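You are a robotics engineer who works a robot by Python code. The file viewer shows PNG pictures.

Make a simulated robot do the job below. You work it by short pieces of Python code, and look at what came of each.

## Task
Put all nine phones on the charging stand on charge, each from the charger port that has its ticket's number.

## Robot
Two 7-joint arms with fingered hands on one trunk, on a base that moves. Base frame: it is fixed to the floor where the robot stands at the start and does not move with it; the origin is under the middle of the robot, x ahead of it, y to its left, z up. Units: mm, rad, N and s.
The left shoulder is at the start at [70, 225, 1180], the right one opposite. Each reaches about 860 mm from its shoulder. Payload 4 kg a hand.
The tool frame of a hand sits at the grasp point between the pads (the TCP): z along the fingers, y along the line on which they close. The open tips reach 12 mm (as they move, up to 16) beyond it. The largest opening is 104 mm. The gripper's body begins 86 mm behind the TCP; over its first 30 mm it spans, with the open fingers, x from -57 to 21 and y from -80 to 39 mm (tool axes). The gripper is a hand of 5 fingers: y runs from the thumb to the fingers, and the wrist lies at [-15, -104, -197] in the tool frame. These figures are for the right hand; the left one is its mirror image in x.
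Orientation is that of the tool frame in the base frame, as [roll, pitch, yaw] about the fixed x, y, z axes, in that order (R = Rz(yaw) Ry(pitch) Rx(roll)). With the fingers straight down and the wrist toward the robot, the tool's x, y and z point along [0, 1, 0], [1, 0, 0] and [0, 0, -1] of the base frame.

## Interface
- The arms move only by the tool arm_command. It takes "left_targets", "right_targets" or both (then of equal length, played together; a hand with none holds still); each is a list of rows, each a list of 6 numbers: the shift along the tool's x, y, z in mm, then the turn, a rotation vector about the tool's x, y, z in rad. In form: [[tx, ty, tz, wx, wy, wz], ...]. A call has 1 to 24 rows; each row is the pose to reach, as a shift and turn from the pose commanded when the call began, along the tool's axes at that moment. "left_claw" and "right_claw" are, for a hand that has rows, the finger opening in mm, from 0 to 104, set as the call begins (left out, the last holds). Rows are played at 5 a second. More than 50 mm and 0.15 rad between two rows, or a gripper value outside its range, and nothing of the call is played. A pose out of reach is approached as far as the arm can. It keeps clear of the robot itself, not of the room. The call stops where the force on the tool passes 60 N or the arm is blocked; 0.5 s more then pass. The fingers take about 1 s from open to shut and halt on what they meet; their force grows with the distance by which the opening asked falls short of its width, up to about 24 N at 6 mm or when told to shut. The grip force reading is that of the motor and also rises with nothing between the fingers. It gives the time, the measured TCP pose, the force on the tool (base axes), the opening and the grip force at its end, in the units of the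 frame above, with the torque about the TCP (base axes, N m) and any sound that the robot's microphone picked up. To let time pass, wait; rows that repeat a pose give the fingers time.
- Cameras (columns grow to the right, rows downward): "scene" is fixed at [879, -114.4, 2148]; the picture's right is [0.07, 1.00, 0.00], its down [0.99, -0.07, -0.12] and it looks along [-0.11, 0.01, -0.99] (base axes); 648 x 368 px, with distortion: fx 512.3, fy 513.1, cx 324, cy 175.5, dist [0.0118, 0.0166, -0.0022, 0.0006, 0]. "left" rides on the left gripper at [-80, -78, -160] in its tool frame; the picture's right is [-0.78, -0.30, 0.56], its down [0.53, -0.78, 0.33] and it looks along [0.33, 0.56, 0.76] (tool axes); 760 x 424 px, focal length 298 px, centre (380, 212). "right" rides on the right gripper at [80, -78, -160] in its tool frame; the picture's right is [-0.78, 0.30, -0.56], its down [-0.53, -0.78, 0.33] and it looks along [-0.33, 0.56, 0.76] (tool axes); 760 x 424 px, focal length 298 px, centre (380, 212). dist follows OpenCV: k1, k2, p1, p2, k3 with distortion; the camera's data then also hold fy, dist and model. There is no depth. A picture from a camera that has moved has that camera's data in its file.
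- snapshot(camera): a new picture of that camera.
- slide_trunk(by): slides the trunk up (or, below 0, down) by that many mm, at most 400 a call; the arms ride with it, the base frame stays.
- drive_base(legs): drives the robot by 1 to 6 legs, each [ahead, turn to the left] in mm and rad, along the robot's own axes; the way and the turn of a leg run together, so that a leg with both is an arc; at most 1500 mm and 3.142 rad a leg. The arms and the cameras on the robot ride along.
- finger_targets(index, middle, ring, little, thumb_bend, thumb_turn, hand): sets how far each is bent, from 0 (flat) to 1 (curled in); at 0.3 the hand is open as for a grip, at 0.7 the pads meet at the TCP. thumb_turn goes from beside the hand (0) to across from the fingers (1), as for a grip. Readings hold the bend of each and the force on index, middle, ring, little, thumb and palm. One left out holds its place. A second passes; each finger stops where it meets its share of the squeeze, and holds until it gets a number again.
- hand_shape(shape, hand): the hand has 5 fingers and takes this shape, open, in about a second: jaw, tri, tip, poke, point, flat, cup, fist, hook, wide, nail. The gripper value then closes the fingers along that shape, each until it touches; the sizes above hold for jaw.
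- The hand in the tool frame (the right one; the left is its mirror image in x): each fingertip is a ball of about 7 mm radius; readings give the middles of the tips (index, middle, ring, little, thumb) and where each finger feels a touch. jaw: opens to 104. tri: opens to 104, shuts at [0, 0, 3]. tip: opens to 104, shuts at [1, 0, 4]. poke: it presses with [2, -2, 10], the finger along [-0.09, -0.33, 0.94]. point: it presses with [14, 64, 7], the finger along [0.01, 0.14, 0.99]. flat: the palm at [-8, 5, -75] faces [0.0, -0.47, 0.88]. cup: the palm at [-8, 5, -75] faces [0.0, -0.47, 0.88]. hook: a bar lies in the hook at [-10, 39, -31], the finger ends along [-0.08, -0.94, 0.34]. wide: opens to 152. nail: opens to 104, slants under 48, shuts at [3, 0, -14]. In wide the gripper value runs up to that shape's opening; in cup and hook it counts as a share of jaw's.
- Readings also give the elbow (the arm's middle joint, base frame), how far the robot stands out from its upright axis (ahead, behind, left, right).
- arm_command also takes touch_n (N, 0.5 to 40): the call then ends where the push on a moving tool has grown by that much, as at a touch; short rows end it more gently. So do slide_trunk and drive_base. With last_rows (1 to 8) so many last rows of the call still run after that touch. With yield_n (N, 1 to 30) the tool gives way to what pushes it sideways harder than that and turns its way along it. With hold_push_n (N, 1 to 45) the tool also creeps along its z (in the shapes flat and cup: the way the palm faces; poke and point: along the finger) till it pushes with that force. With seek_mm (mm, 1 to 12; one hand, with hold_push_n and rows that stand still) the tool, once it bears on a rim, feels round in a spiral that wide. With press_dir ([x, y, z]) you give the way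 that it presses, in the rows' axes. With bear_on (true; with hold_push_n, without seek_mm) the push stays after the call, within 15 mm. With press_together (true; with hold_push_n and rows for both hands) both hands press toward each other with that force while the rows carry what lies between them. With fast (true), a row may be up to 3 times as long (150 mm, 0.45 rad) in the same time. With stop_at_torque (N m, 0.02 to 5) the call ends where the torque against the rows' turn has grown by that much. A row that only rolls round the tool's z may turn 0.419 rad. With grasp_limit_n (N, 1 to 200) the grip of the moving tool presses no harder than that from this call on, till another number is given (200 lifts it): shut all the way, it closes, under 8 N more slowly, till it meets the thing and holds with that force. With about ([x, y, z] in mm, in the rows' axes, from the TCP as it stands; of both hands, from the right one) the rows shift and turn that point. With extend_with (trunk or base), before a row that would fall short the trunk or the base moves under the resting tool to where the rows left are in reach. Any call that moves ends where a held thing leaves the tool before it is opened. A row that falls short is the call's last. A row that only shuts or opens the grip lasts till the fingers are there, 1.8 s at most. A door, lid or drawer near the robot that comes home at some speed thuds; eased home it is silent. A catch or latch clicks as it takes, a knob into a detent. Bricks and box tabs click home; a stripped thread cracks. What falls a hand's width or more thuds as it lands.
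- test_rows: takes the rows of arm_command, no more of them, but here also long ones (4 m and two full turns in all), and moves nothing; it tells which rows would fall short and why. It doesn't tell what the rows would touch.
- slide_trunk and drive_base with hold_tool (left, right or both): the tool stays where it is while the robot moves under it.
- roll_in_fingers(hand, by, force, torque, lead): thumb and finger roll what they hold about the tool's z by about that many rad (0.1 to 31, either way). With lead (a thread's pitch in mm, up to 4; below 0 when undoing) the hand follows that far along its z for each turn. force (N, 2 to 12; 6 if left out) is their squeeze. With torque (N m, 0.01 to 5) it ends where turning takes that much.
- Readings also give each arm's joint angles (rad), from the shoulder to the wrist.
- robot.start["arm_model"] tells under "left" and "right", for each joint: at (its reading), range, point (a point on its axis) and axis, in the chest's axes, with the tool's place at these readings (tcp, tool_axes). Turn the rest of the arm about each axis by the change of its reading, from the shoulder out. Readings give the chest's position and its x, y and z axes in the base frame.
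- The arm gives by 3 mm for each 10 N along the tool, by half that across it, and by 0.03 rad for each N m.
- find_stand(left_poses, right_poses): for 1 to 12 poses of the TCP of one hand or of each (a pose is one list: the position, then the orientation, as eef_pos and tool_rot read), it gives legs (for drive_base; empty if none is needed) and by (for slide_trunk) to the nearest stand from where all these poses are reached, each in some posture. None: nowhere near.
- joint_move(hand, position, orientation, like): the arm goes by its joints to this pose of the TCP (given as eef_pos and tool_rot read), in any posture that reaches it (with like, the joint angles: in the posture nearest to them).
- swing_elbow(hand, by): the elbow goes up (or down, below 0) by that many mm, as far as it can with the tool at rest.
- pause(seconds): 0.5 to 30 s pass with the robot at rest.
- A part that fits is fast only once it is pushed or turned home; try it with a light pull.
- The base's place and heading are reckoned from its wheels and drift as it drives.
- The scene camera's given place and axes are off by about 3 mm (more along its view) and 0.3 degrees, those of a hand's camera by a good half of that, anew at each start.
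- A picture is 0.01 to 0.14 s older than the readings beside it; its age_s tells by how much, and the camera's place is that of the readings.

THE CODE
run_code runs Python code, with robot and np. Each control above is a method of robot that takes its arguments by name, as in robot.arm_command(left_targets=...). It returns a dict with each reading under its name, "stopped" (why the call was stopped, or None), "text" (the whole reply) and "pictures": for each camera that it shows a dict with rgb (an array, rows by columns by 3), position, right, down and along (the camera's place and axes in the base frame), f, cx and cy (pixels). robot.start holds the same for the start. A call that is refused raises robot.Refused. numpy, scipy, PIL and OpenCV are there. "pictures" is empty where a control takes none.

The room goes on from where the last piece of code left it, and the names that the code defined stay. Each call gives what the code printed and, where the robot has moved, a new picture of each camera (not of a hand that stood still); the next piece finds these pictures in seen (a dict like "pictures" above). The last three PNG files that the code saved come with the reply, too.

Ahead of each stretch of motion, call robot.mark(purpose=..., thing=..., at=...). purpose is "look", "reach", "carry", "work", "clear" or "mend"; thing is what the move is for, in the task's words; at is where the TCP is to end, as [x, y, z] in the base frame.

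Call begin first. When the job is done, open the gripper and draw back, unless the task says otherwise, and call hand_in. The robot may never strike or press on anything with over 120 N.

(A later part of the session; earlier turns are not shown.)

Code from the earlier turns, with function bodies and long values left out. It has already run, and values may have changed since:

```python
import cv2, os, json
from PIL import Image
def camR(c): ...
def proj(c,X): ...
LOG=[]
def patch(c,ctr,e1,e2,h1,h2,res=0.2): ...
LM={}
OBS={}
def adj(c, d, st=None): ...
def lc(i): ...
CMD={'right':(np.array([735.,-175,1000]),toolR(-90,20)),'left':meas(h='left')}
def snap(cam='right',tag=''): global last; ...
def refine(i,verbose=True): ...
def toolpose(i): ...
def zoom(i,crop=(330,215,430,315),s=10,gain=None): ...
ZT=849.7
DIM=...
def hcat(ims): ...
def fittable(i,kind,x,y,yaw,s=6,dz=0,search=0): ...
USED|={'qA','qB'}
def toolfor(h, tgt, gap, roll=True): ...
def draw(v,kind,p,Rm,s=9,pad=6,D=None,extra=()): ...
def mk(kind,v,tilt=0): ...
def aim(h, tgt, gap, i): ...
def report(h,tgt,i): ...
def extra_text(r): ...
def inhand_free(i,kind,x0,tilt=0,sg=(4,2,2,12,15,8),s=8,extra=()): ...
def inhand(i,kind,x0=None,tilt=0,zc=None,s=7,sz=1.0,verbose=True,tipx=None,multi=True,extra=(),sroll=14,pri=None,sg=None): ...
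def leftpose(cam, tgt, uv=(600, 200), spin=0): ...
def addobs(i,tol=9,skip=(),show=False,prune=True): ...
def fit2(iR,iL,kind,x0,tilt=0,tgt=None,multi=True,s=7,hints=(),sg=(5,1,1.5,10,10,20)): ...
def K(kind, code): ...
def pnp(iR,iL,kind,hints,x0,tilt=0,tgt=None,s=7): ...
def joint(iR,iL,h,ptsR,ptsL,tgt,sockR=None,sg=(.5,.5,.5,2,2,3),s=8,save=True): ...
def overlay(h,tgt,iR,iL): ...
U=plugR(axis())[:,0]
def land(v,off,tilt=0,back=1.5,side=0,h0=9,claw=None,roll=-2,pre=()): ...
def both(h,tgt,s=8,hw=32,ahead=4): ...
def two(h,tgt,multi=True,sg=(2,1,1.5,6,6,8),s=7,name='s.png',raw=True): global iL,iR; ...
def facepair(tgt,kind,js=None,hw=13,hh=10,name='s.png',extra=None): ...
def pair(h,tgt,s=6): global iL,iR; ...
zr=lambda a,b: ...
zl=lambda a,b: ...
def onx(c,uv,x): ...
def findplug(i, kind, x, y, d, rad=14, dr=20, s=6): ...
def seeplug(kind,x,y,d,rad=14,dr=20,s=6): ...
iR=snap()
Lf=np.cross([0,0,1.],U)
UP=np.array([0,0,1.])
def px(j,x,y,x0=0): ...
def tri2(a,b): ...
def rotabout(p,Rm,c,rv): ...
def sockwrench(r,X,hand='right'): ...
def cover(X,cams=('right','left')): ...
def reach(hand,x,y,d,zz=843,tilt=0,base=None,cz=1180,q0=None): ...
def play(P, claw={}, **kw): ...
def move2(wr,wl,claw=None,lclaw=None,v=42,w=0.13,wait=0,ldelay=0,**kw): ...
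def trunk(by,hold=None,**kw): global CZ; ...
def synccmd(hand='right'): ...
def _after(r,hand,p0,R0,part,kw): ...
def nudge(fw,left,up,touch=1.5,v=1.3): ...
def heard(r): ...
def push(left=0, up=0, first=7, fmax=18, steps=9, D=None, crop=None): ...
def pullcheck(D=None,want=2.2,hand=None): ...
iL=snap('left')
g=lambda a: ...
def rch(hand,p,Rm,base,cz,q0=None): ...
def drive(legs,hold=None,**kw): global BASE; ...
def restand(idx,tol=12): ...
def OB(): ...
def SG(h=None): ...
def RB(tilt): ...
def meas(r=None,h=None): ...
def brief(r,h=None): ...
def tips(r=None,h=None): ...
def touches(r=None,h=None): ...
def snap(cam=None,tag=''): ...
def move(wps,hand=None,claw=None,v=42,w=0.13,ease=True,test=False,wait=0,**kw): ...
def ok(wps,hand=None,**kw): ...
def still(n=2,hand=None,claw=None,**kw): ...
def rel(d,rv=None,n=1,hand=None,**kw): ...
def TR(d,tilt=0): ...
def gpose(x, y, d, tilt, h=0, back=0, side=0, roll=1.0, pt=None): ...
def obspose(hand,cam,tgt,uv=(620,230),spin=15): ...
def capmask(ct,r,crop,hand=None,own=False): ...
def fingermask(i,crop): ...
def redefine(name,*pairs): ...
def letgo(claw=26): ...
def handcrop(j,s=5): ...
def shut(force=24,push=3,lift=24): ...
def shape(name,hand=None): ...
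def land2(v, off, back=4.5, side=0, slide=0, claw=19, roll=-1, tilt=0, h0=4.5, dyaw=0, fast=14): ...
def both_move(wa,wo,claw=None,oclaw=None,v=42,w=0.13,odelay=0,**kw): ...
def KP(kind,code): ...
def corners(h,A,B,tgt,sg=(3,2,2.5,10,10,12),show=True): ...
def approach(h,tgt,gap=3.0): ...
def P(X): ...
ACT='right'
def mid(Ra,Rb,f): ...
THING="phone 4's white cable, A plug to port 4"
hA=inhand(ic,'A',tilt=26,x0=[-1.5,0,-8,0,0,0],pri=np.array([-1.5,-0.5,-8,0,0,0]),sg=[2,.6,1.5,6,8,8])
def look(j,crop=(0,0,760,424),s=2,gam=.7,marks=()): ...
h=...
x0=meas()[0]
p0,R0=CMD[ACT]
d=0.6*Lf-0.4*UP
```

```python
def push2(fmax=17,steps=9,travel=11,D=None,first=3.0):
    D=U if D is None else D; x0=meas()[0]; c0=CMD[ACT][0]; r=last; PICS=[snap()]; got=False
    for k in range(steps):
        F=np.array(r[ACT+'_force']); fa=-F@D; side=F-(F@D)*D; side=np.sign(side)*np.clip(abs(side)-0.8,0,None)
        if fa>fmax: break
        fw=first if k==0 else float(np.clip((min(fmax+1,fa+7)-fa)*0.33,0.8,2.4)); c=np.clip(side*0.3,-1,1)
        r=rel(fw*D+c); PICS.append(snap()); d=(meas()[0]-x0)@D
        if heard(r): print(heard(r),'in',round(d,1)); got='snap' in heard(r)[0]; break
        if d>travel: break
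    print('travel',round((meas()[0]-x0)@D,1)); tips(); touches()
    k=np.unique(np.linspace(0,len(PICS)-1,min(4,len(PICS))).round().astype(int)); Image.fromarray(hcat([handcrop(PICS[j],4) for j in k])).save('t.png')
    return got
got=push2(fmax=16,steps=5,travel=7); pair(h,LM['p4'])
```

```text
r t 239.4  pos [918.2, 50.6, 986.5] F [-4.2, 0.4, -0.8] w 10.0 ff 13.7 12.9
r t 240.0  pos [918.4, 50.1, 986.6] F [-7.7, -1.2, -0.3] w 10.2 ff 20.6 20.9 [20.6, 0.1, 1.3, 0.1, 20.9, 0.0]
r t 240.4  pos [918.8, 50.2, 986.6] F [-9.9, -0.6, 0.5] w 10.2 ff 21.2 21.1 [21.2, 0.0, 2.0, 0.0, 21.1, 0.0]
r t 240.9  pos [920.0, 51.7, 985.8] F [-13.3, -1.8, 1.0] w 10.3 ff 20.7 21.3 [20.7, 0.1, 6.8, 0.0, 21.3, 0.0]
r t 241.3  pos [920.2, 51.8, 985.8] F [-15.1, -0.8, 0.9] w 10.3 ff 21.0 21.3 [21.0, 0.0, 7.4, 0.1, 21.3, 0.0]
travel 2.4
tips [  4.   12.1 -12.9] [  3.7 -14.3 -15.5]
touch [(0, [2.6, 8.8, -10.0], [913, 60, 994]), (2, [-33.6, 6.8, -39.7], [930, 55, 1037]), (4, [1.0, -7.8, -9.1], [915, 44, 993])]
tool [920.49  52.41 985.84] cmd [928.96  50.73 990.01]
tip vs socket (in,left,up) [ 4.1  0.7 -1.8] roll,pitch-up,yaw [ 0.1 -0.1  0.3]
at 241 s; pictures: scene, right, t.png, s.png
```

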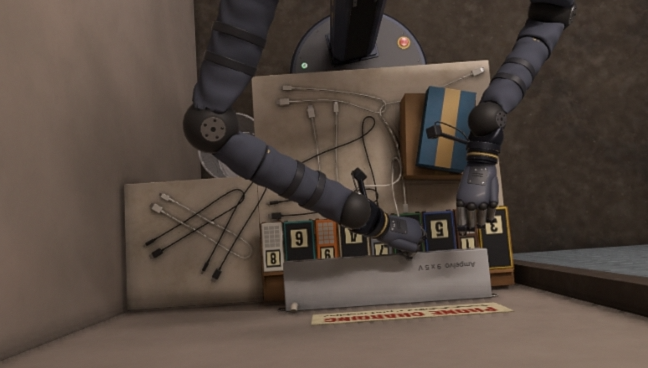

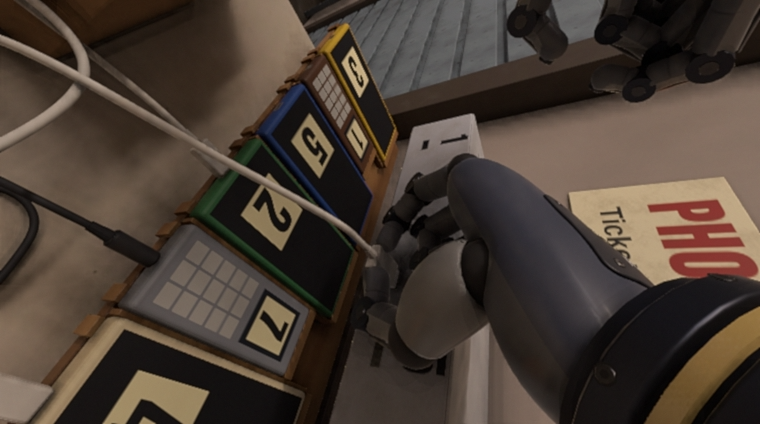

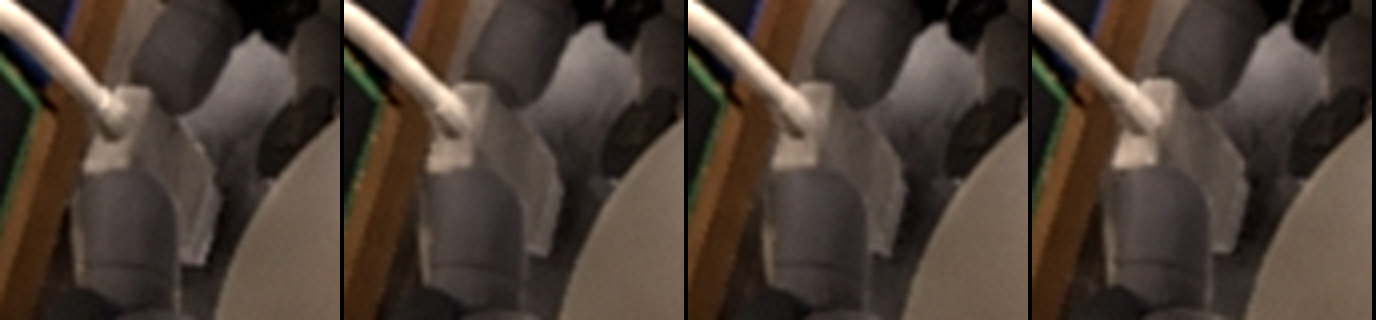

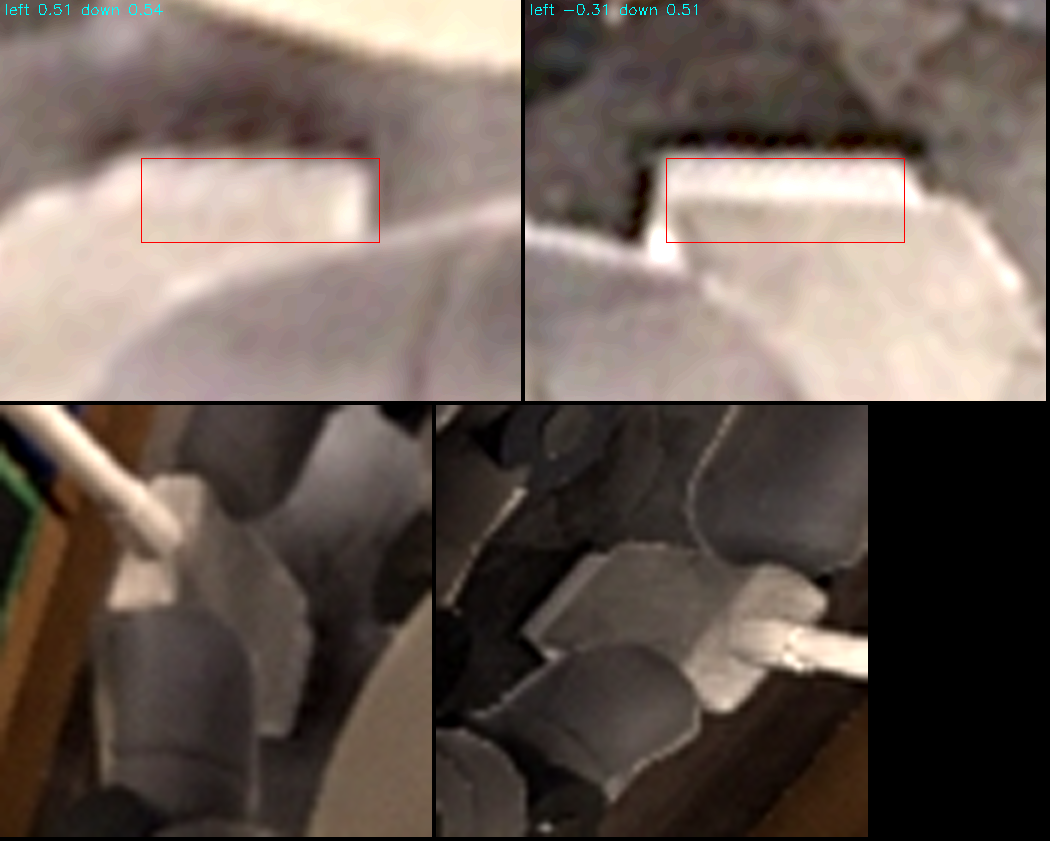

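```python
def pinchpt(r=None):
    r=r or last; t=np.array(r[ACT+'_fingertips']); return (t[0]+t[4])/2
def lean(deg,back=0,up=0,n=None,**kw):
    p0,R0=CMD[ACT]; c=p0+R0@pinchpt(); ax=R0[:,1]*SG()
    n=n or max(2,int(abs(deg)/3)); P=[]
    for k in range(1,n+1):
        p,Rm=rotabout(p0,R0,c,-np.radians(deg*k/n)*ax); P.append((p-back*U*min(1,2*k/n)+UP*up*k/n,Rm))
    r=play({ACT:P},**kw); print('tilt',round(np.degrees(np.arcsin(-SG()*meas()[1][2,0])),1)); return r
print('tilt',round(np.degrees(np.arcsin(-meas()[1][2,0])),1), np.degrees(np.arcsin(-rotabout(*CMD[ACT],CMD[ACT][0],-np.radians(12)*CMD[ACT][1][:,1])[1][2,0])))
r=lean(12,back=4.0); tips(); touches(); pair(h,LM['p4'])
im,X=patch(lc(iL),LM['p2']+[0,0,20],[0,-1,0],[0,0,-1],40,40,0.2); im=im.copy()
for zz in range(1025,1051,5): y_=int((LM['p2'][2]+60-zz)/0.2); cv2.line(im,(0,y_),(40,y_),(255,0,0),1); cv2.putText(im,str(zz),(42,y_+4),0,.4,(255,0,0),1)
Image.fromarray(im).save('f.png')
```

```text
tilt 28.9 40.957642902315
r t 242.4  pos [923.0, 50.0, 987.4] F [-5.0, 1.3, -2.0] w 10.2 ff 20.7 19.5
tilt 40.5
tips [  4.   12.1 -12.9] [  3.7 -14.3 -15.5]
touch [(0, [0.5, 7.7, -10.4], [916, 57, 996]), (4, [2.2, -8.4, -9.8], [915, 41, 993])]
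tool [922.98  51.97 987.86] cmd [926.92  50.56 992.37]
tip vs socket (in,left,up) [ 4.9 -0.1  3.7] roll,pitch-up,yaw [ 0.1 11.6 -0.9]
at 242 s; pictures: scene, right, s.png, f.png
```

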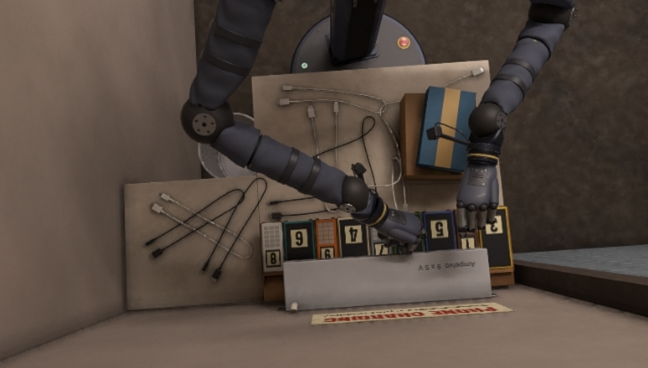

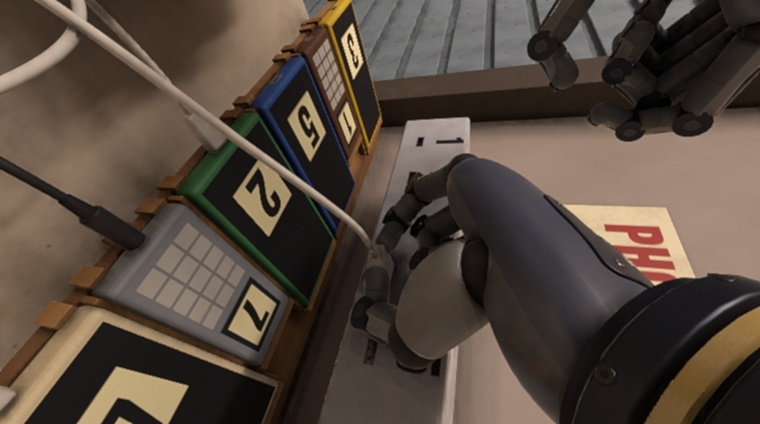

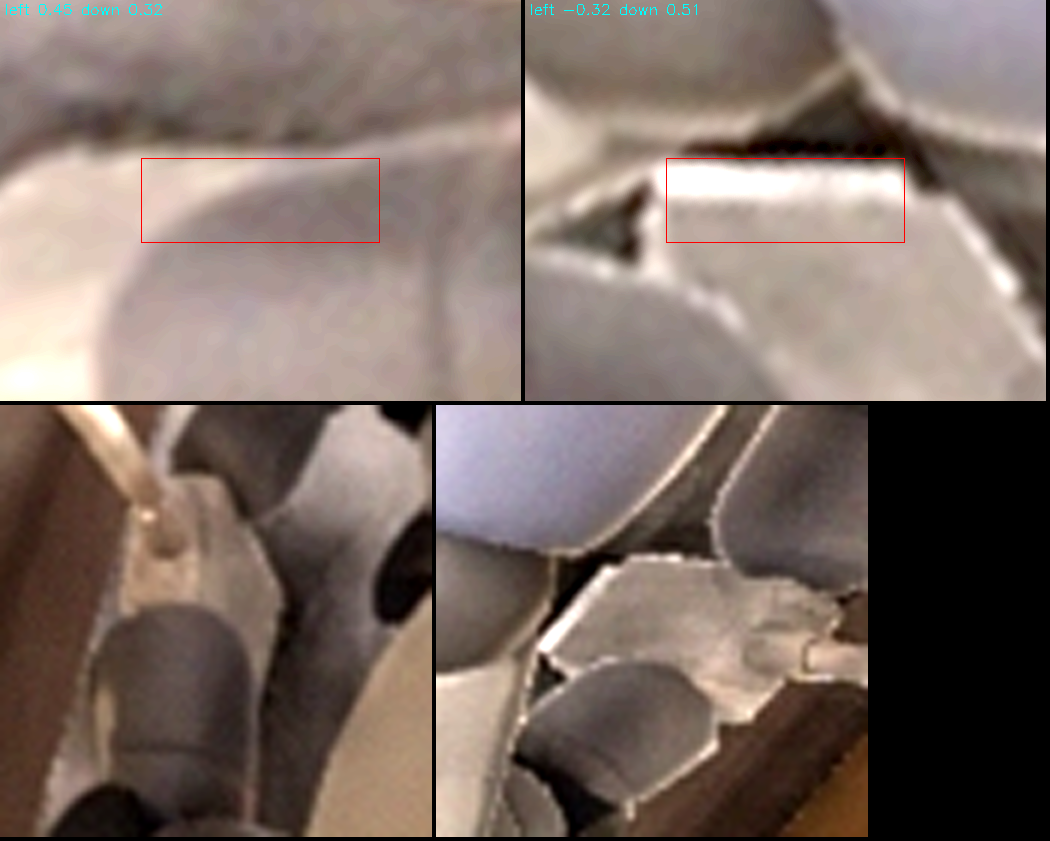

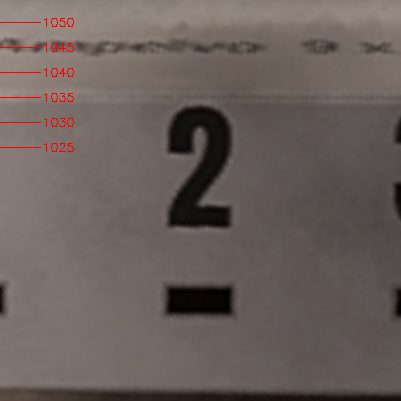

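```python
h2=corners(mk('A',[0,-1,-7,0,-8,0],26),{'RL':(213,72,1.5),'RLb':(162,72,2),'FL':(281,190,1.5),'S':(148,112,2)},{'FR':(625,152),'FL':(563,262,2),'RRb':(840,205,1.5),'RLb':(750,317,1.5),'S':(808,250,1.5)},LM['p4'],sg=(4,2,4,10,15,12))
```

```text
corners [  0.03  -0.62  -6.37   0.53 -13.25  -5.14] tip [-15.62  -0.44   6.41] res [[0.5, 0.4], [-1.0, 0.0], [-1.3, -0.2], [-0.1, -1.0], [0.1, -0.0], [-1.8, -0.4], [-0.2, -0.4], [-0.8, 0.3], [0.9, -0.3]]
tip vs socket (in,left,up) [ 5.   1.  -1.3] roll,pitch-up,yaw [-1.3  1.5  0. ]
at 242 s; pictures: o.png
```

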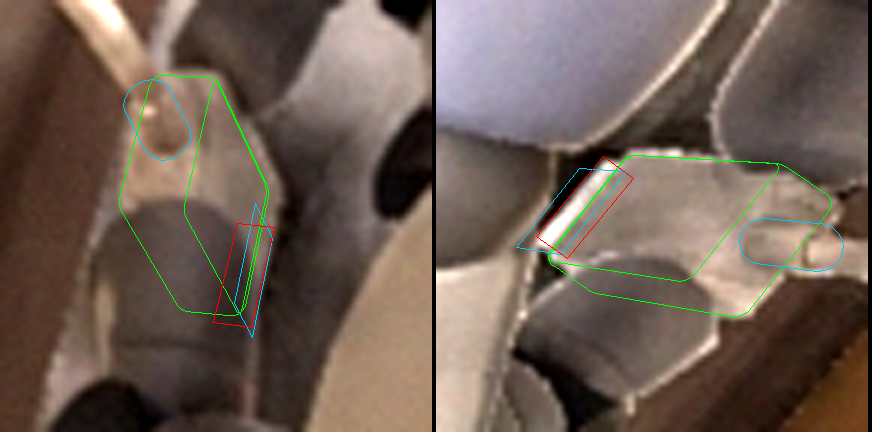

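```python
def push2(fmax=17,steps=9,travel=11,D=None,first=3.0,left=0,up=0,null=0.0):
    D=U if D is None else D; x0=meas()[0]; r=last; PICS=[snap()]; got=False
    for k in range(steps):
        F=np.array(r[ACT+'_force']); fa=-F@D; side=F-(F@D)*D; side=np.sign(side)*np.clip(abs(side)-2.0,0,None)
        if fa>fmax: break
        fw=first if k==0 else float(np.clip((min(fmax+1,fa+7)-fa)*0.4,0.8,2.6)); c=np.clip(side*null,-1,1)+(left*Lf+up*UP)*(k==0)
        r=rel(fw*D+c); PICS.append(snap()); d=(meas()[0]-x0)@D
        if heard(r): print(heard(r),'in',round(d,1)); got='snap' in heard(r)[0]; break
        if d>travel or max(r[ACT+'_finger forces'][1:4])>2.5: break
    print('travel',round((meas()[0]-x0)@D,1)); tips(); touches()
    k=np.unique(np.linspace(0,len(PICS)-1,min(4,len(PICS))).round().astype(int)); Image.fromarray(hcat([handcrop(PICS[j],4) for j in k])).save('t.png')
    return got
got=push2(fmax=17,steps=7,travel=8.5,first=1.5,up=1.5); pair(h2,LM['p4'])
```

```text
r t 242.8  pos [923.4, 51.1, 989.0] F [-7.5, 1.4, -4.0] w 10.2 ff 20.6 20.2
r t 243.3  pos [923.7, 51.1, 989.1] F [-11.0, 0.8, -2.1] w 10.3 ff 21.2 20.9
r t 244.0  pos [927.7, 51.2, 989.7] F [-10.6, 1.2, -1.6] w 10.2 ff 20.7 20.6
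['heard: snap'] in 4.7
travel 4.7
tips [  4.   12.1 -12.9] [  4.1 -14.2 -15.3]
touch [(0, [1.2, 6.5, -9.3], [921, 57, 996]), (4, [0.6, -8.8, -9.3], [921, 42, 996])]
tool [928.07  51.97 989.62] cmd [933.62  50.52 993.87]
tip vs socket (in,left,up) [10.1  1.   0.4] roll,pitch-up,yaw [-1.2  1.5  0.1]
at 244 s; pictures: scene, right, t.png, s.png
```

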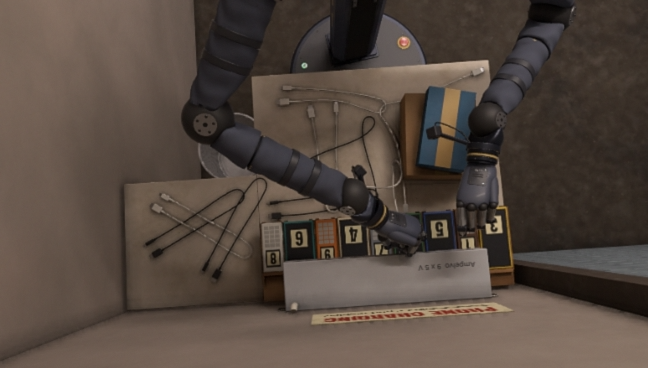

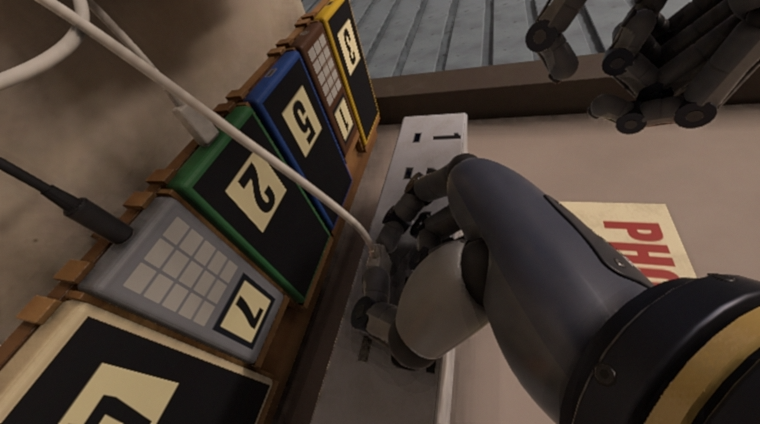

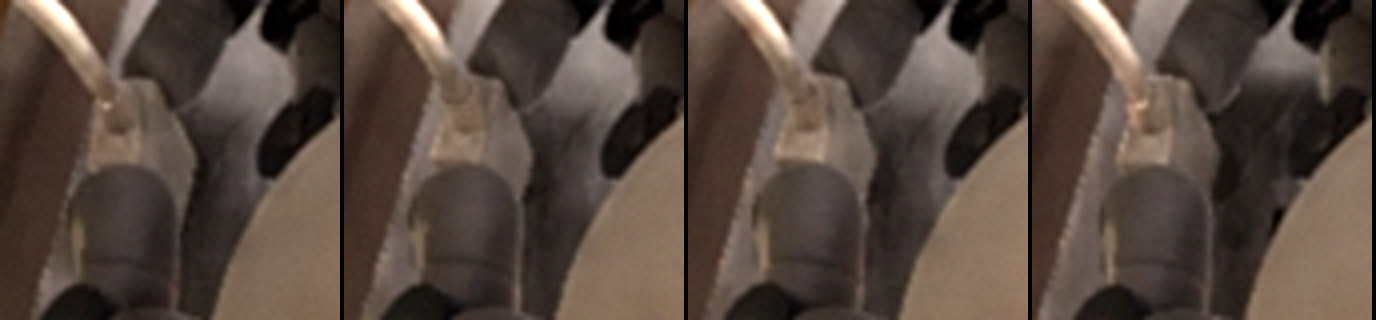

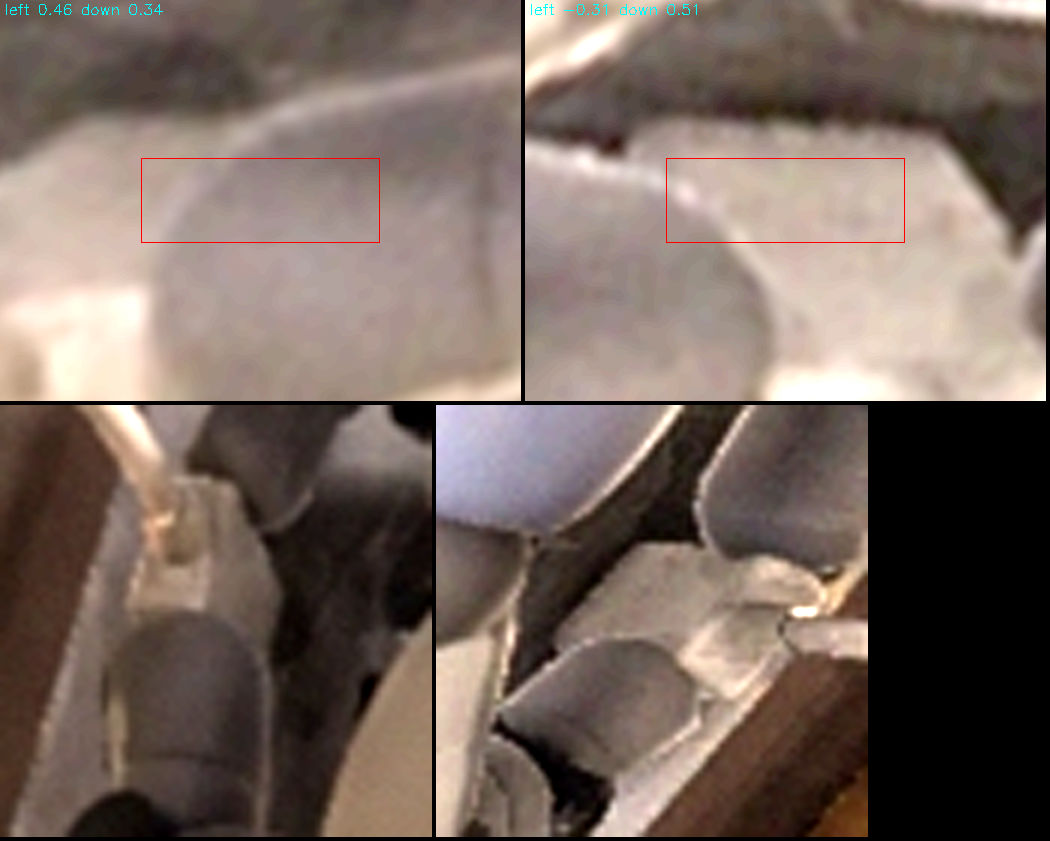

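```python
def pullcheck(D=None):
    D=U if D is None else D; r=last
    robot.mark(purpose='work',thing='light pull: '+THING,at=(meas()[0]-4*D).round(0).tolist())
    for k in range(4):
        fa=np.array(r[ACT+'_force'])@D
        if fa>1.4: break
        d=float(np.clip(-fa*0.5+(2.6 if k==0 else 1.6),1.0,10)); r=rel(-d*D,n=max(1,int(np.ceil(d/3.5))))
    print('pull',round(np.array(r[ACT+'_force'])@D,1),heard(r)); return r
def use(n): USED.add(n) if isinstance(USED,set) else USED.append(n)
def plugcrop(j,X,hw=35,s=5):
    u_=proj(lc(j),X).round().astype(int); u_=np.clip(u_,hw,[760-hw,424-hw]); return look(j,(u_[0]-hw,u_[1]-hw,u_[0]+hw,u_[1]+hw),s)
pullcheck(); ia=snap(OB()); letgo(18); use('p4'); touches()
p0,R0=CMD['right']
pg,Rg=gpose(712,-205,-58,36,h=28,back=3,roll=0)
wa=[(p0+[-16,0,14],R0),(p0+[-55,-40,45],R0),(np.array([770,-150,985.]),TR(-42,36)),(pg+[0,0,35],Rg),(pg,Rg)]
po,Ro=obspose('left',(705,-22,1100),LM['p7']+[-16,0,0]); print(po)
THING="phone 7's black cable, A plug to port 7"; DEST=[915,-88,988]
robot.mark(purpose='reach',thing="phone 7's black cable, A plug",at=pg.round(0).tolist())
if ok(wa) and ok([(po,Ro)],'left'):
    r=both_move(wa,[(po,Ro)],claw=22,odelay=5)
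    WHITE=False; v,off,i=seeplug('A',712,-205,-58); j=snap('left'); addobs(j); refine(j)
    Image.fromarray(hcat([plugcrop(ia,LM['p4']),plugcrop(j,LM['p4']),plugcrop(i,LM['t4'],50,3.5)])).save('t.png')
```

```text
r t 244.9  pos [927.3, 51.3, 991.0] F [0.1, 0.4, -3.3] w 9.7 ff 18.1 17.5
r t 245.5  pos [927.1, 50.6, 989.6] F [3.0, 0.3, -2.8] w 9.5 ff 17.2 17.0
pull 3.0 []
r t 246.8  pos [924.6, 50.3, 991.4] F [-0.2, -1.0, -0.2] w 17.7 ff 0.1 0.0
touch None
[ 895.04   22.27 1097.09]
r t 249.9  pos [713.8, -207.5, 873.0] F [0.1, 0.0, -1.1] w 21.4 ff 0.1 0.0
l t 249.9  pos [895.7, 25.7, 1092.2] F [-0.2, 0.1, 0.2] w 18.8 ff 0.0 0.0
plug [ 701.03 -194.07  -67.29] in tool [25.3 -4.3  5.2] hand dir -58.1 off [-0.79  1.24 -2.  ] 4
pic 205 ['p5', 'p6', 'p7', 'p8', 'p9'] shift [ 1.1  0.9 -0.7] rot [-0.9  0.3 -2.6] rms 0.17
at 250 s; pictures: scene, right, left, s.png, t.png
```

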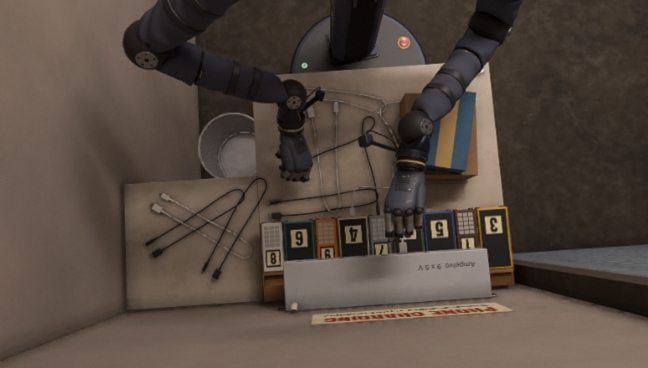

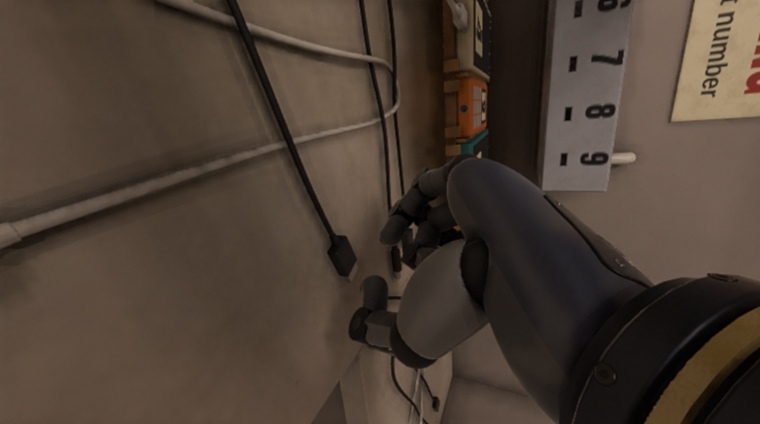

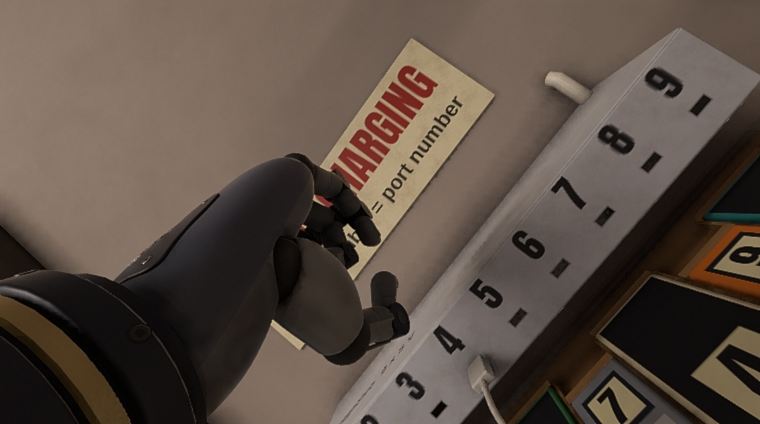

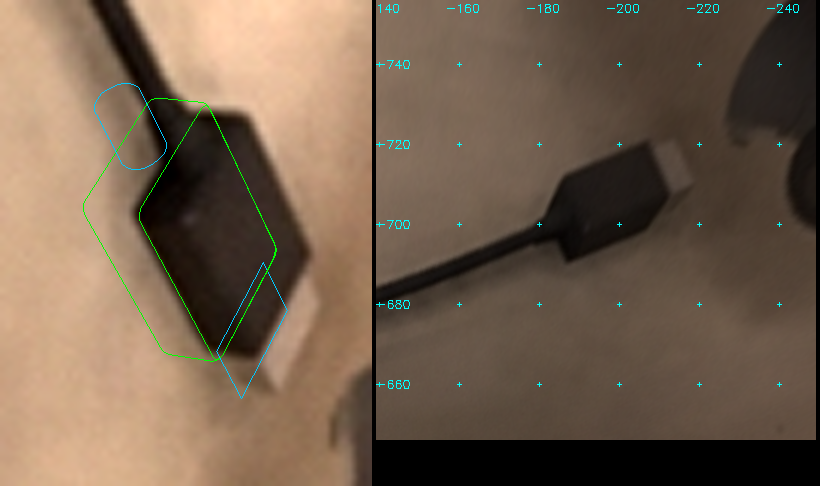

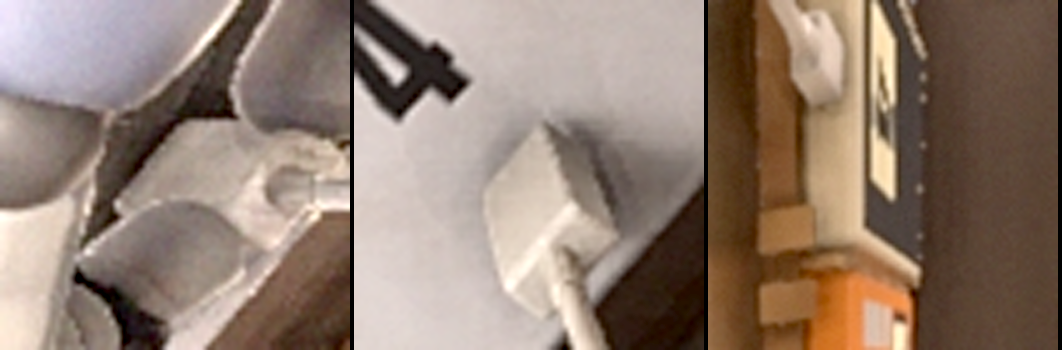

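```python
def refit(i,kind,x,y,d,search=3):
    v,im=fittable(i,kind,x,y,d,search=search); pv,Rv=toolpose(i); off=pv-CMD[ACT][0]
    print('plug',v,'off',off); return v,off,im
def where(v,kind):
    # the pads' place on the plug: mm ahead of its rear end, mm to the finger side, height over the table
    pv,Rv=toolpose(i); b=pv+Rv@pinchpt(LOG[i]['r']); a=np.radians(v[2]); d=b[:2]-v[:2]
    out=np.array([d@[np.cos(a),np.sin(a)]+DIM[kind]['L']/2,SG()*(d@[-np.sin(a),np.cos(a)]),b[2]-ZT]); print('pads from rear, side, height',out.round(1)); return out
v,off,im=refit(i,'A',707,-199,-63)
land2(v,off,back=2.6,claw=22,tilt=36,roll=1.0,h0=6)
i=snap(); addobs(i); refine(i,False); v2,off2,im2=refit(i,'A',*v,search=3); where(v2,'A')
Image.fromarray(hcat([im,im2])).save('s.png')
```

```text
plug [ 708.18 -198.23  -66.62] off [-0.79  1.24 -2.  ]
r t 251.2  pos [710.9, -203.4, 850.5] F [0.6, -0.2, 0.1] w 21.4 ff 0.0 0.0
r t 252.3 stopped in row 3 touch pos [710.2, -204.1, 847.8] F [0.2, 0.0, 0.6] w 21.6 ff 0.0 0.5
tips [  1.1  18.3 -12.7] [  2.  -18.5 -14.9]
touch [(4, [8.7, -14.1, -7.1], [693, -199, 848])]
plug [ 708.97 -197.87  -67.29] off [0.71 0.14 0.83]
pads from rear, side, height [8.2 0.7 9.2]
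at 252 s; pictures: scene, right, s.png
```

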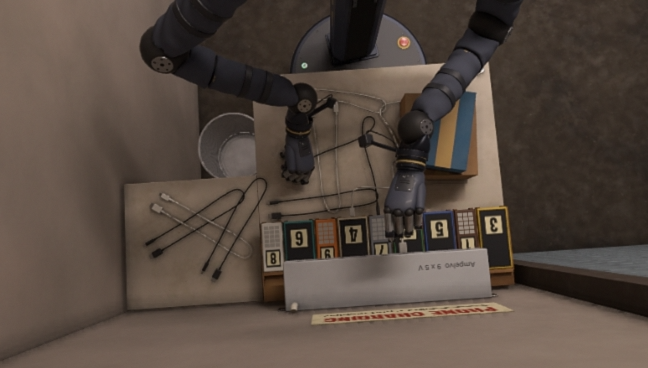

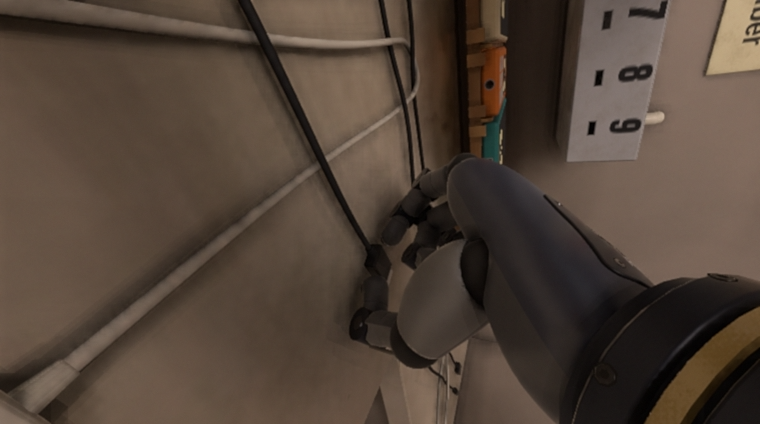

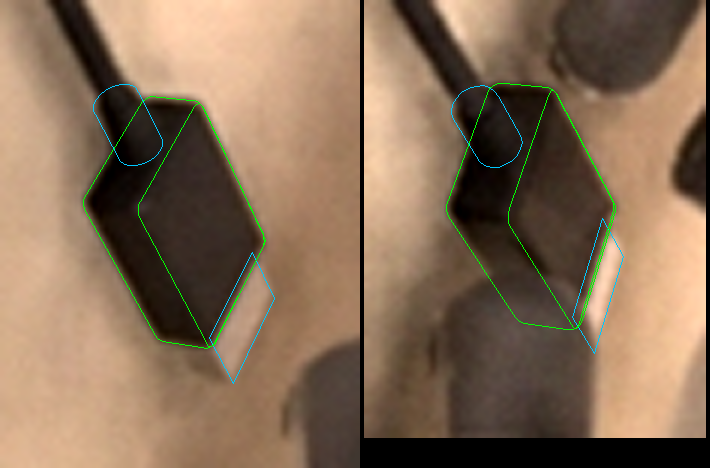

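```python
def dirs(d): a=np.radians(d); return np.array([np.cos(a),np.sin(a),0]),np.array([-np.sin(a),np.cos(a),0])*SG()
dv,lv=dirs(v2[2]); r=rel(-3.5*dv-0.5*lv+[0,0,.3])
ic=shut(22,push=4); hA=inhand(ic,'A',tilt=36,x0=[-0.5,-.5,-7,0,0,0],pri=np.array([-0.5,-0.5,-7,0,0,0]),sg=[2,.6,1.2,6,6,6]); Image.fromarray(hA['im']).save('t.png')
def held(lo,hi): return lo<last[ACT+'_width']<hi and min(last[ACT+'_finger forces'][0],last[ACT+'_finger forces'][4])>4
def prepose(h,tgt,gap=15): return toolfor(mk(h['kind'],h['v']*[1,1,1,.5,.5,.5],h['tilt']),tgt,gap)
if held(8.5,17):
    pt,Rt=prepose(hA,LM['p7']); p0,R0=CMD[ACT]
    wp=[(p0+[8,2,50],R0),(np.array([810,-135,985.]),TR(-25,36)),(pt+[-30,-6,6],Rt),(pt+[0,0,2],Rt)]
    if ok(wp):
        r=move(wp,v=34,w=0.11); tips(); touches()
        h=two(hA,LM['p7'],multi=True,sg=(1.5,1,1.5,6,6,8),s=6,name='f.png')
```

```text
r t 252.7  pos [710.0, -200.7, 849.1] F [0.1, 0.8, -0.4] w 22.2 ff 0.0 0.1
r t 253.6  pos [710.4, -201.8, 847.9] F [0.9, -1.1, 4.1] w 22.1 ff 2.6 1.6
r t 254.5  pos [710.8, -201.2, 847.0] F [0.8, 0.6, 3.3] w 15.7 ff 3.7 1.1
tips [  2.8  12.7 -14.1] [  1.9 -15.6 -16.1]
r t 255.4  pos [710.1, -201.2, 847.1] F [0.4, -0.4, 5.6] w 11.6 ff 20.9 21.7
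tips [  2.8  12.7 -14.1] [  2.3 -13.7 -15.8]
r t 256.8  pos [709.4, -202.1, 870.1] F [-0.3, -0.3, 0.0] w 10.6 ff 9.3 9.2
tips [  4.1  12.1 -12.6] [  3.1 -13.2 -15.3]
touch [(0, [2.4, 7.5, -11.2], [713, -191, 878]), (4, [1.1, -9.7, -10.5], [698, -199, 878])]
inhand 209 [-1.13 -0.68 -5.16  0.29  0.84 -4.04] prior [-0.5 -0.5 -7. ] tip [-17.65  -0.58   6.47] cost 62
r t 260.2  pos [897.9, -88.9, 990.9] F [-0.2, 0.3, -0.6] w 10.5 ff 8.9 8.7
tips [  2.4  11.9 -13.5] [  3.1 -13.2 -15.3]
touch [(0, [2.9, 6.9, -10.5], [889, -82, 998]), (4, [1.1, -9.4, -9.9], [891, -98, 998])]
fit2 [-4.78  0.55 -0.99 -0.    5.24  6.66] tip [-22.13   0.54   9.34] cost 361
tip vs socket (in,left,up) [-11.4   0.2   1.8] roll,pitch-up,yaw [ 8.4  4.9 -0.5]
['p1', 'p2', 'p3', 's6', 't9', 't7', 't2'] 2
at 260 s; pictures: scene, right, s.png, t.png, f.png
```

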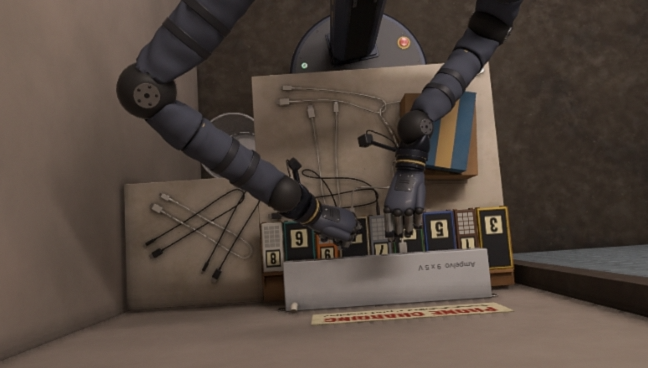

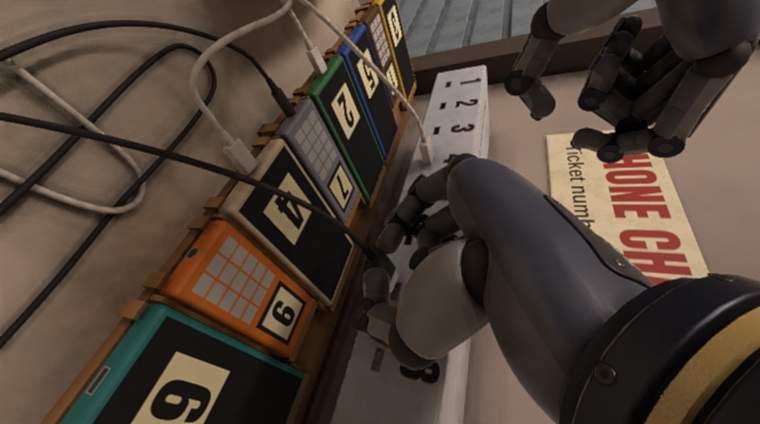

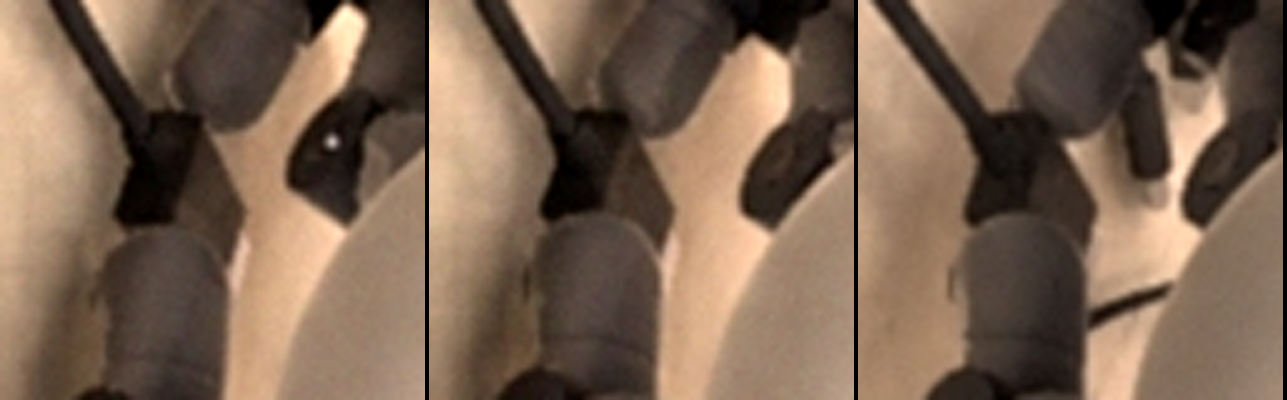

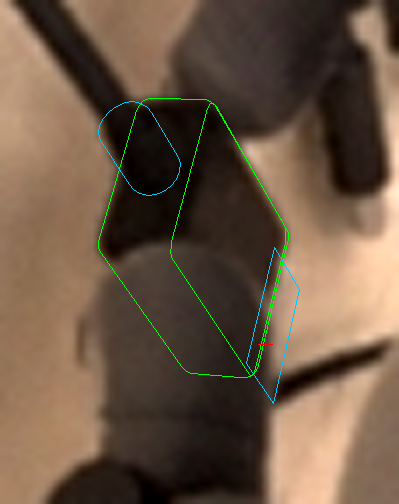

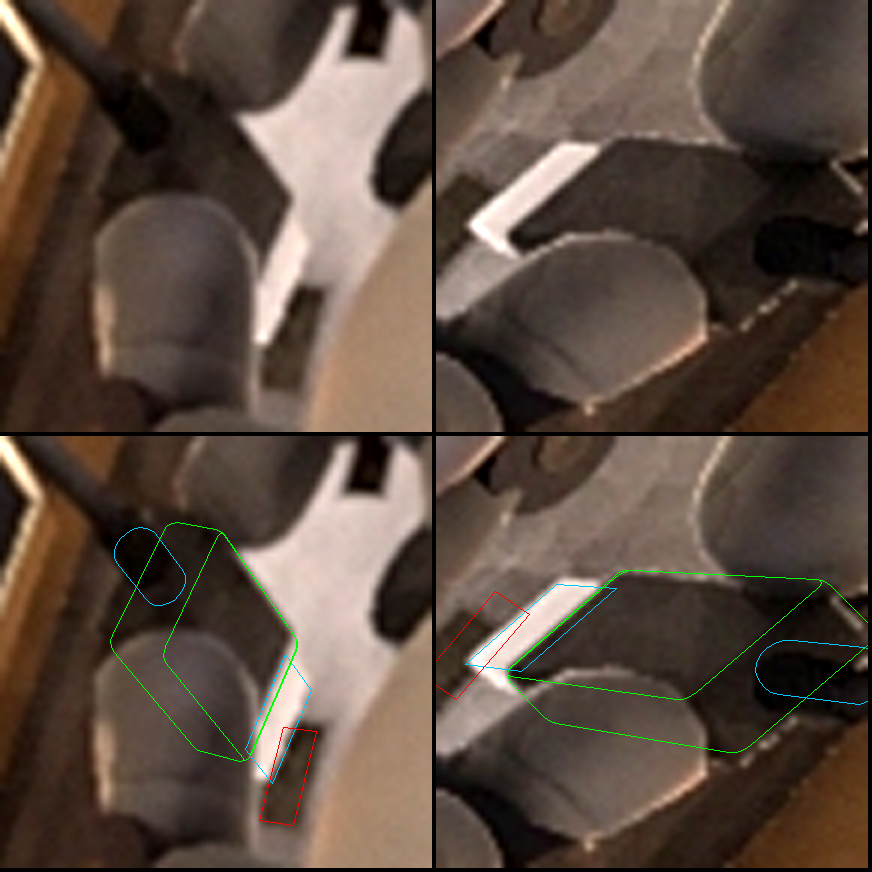

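```python
OBSREF=None
def setref():
    global OBSREF
    j=snap(OB()); addobs(j); refine(j); OBSREF=j; return j
def anchor(j):
    e,ref=LOG[j],LOG[OBSREF]
    if e['cam']==ref['cam'] and np.linalg.norm(e['c']['position']-ref['c']['position'])<6:
        c=adj(ref['c'],ref['pn']); c['rgb']=e['c']['rgb']; e['c']=c; addobs(j,tol=2.2)
    else: print('no anchor'); addobs(j)
    refine(j,False)
redefine('two',('addobs(iL); refine(iL,False)','anchor(iL)'))
redefine('pair',('addobs(iL); refine(iL,False)','anchor(iL)'))
OBSREF=205
h=two(hA,LM['p7'],multi=True,sg=(1.5,1,1.5,6,6,8),s=6,name='f.png')
facepair(LM['p7'],'A',name='s.png')
```

```text
fit2 [-2.44  0.02 -3.03 -2.48  7.55  5.93] tip [-20.18  -0.85   6.58] cost 255
tip vs socket (in,left,up) [-14.6  -1.2   2.9] roll,pitch-up,yaw [ 7.6  7.1 -3. ]
['p1', 'p2', 'p3', 's6', 't9', 't7', 't2'] 2
at 260 s; pictures: f.png, s.png
```

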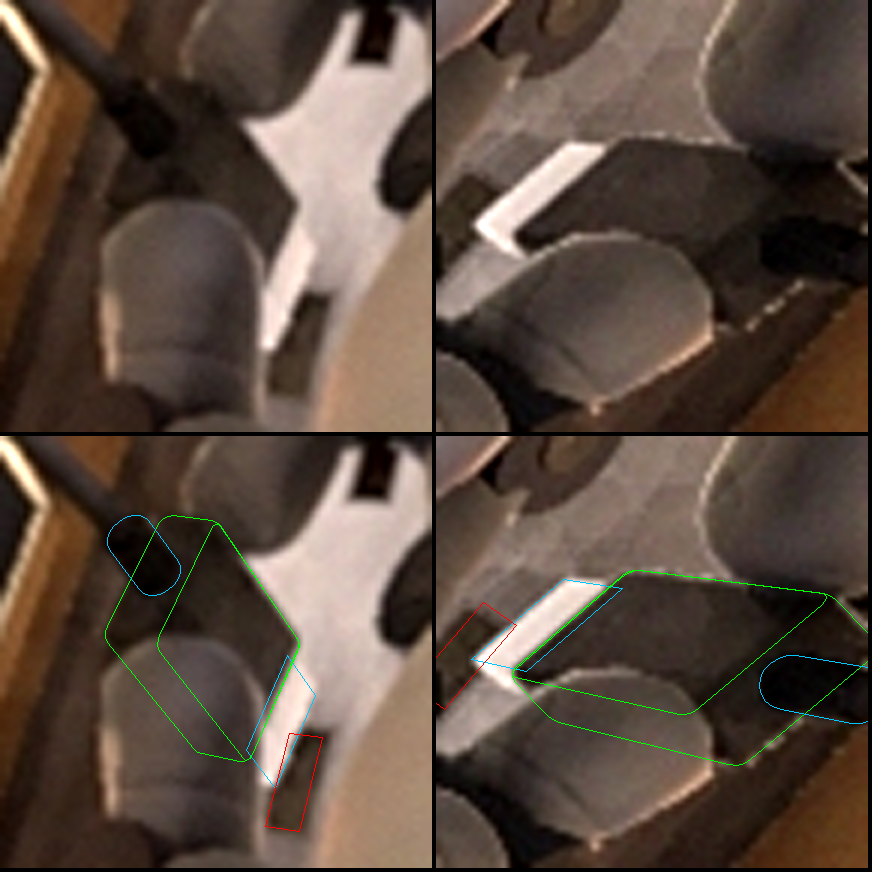

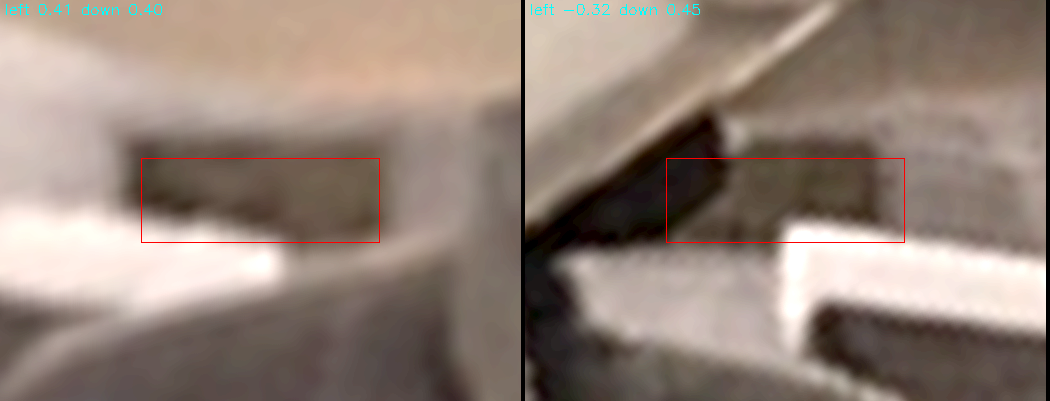

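```python
def fixcam(j,tgt,left,up):
    # the target shows that far from its predicted place in the face patch: turn the camera to match
    e=LOG[j]; c=lc(j); a=tgt+left*Lf+up*UP-c['position']; b=tgt-c['position']; w=np.cross(a,b)/np.linalg.norm(a)/np.linalg.norm(b)
    e['pn']=e['pn'].copy(); e['pn'][3:]+=camR(c)@w
fixcam(iL,LM['p7'],1.75,0.35); fixcam(iR,LM['p7'],0.3,0.4)
h=corners(hA,{'FL':(298,208),'TL':(316,247),'TR':(268,350),'RL':(215,92,2.5)},{'FR':(630,140),'FL':(516,237),'TL':(476,224),'TR':(572,143),'RLb':(750,328,2)},LM['p7'],sg=(2,1,2,8,8,10))
```

```text
corners [-1.01 -1.11 -4.74 -0.92  6.79  7.64] tip [-18.64  -1.43   5.12] res [[0.3, -0.6], [-0.8, 1.3], [0.2, -0.1], [-0.0, -0.5], [1.1, -1.3], [-0.8, -0.1], [-0.1, 0.3], [-0.5, 0.8], [0.3, 0.0]]
tip vs socket (in,left,up) [-16.7  -2.1   2.8] roll,pitch-up,yaw [ 9.3  6.3 -1.5]
at 260 s; pictures: o.png
```

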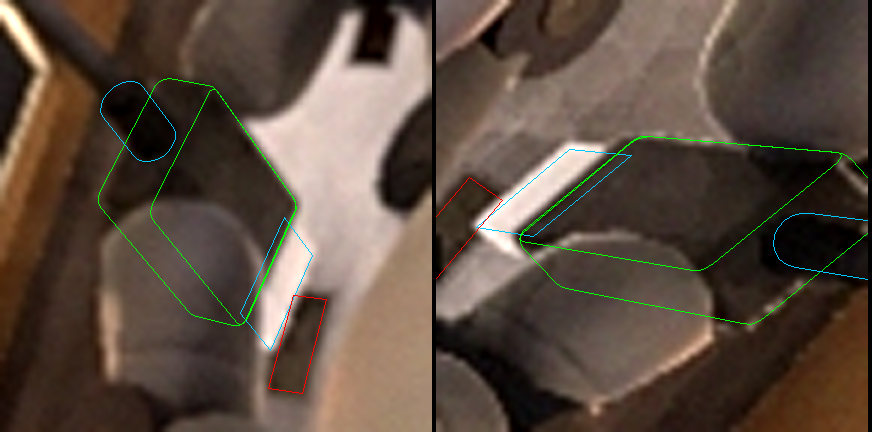

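```python
h=mk('A',h['v']-[0,0,0,0,1.5,0],36); h['tip']=np.array([-18.64,-1.43,5.12])
approach(h,LM['p7'],3.2); touches()
```

```text
r t 261.5  pos [911.7, -86.3, 988.3] F [-0.1, -0.8, -0.4] w 10.5 ff 8.9 8.6
tips [  2.4  11.9 -13.5] [  3.1 -13.2 -15.3]
tool [911.86 -84.69 988.38] cmd [913.07 -86.18 990.25]
tip vs socket (in,left,up) [-2.7  2.6 -0.8] roll,pitch-up,yaw [0.3 0.2 0.1]
touch [(0, [3.0, 6.9, -10.2], [904, -79, 995]), (4, [2.4, -9.9, -10.0], [905, -95, 997])]
at 262 s; pictures: scene, right, s.png
```

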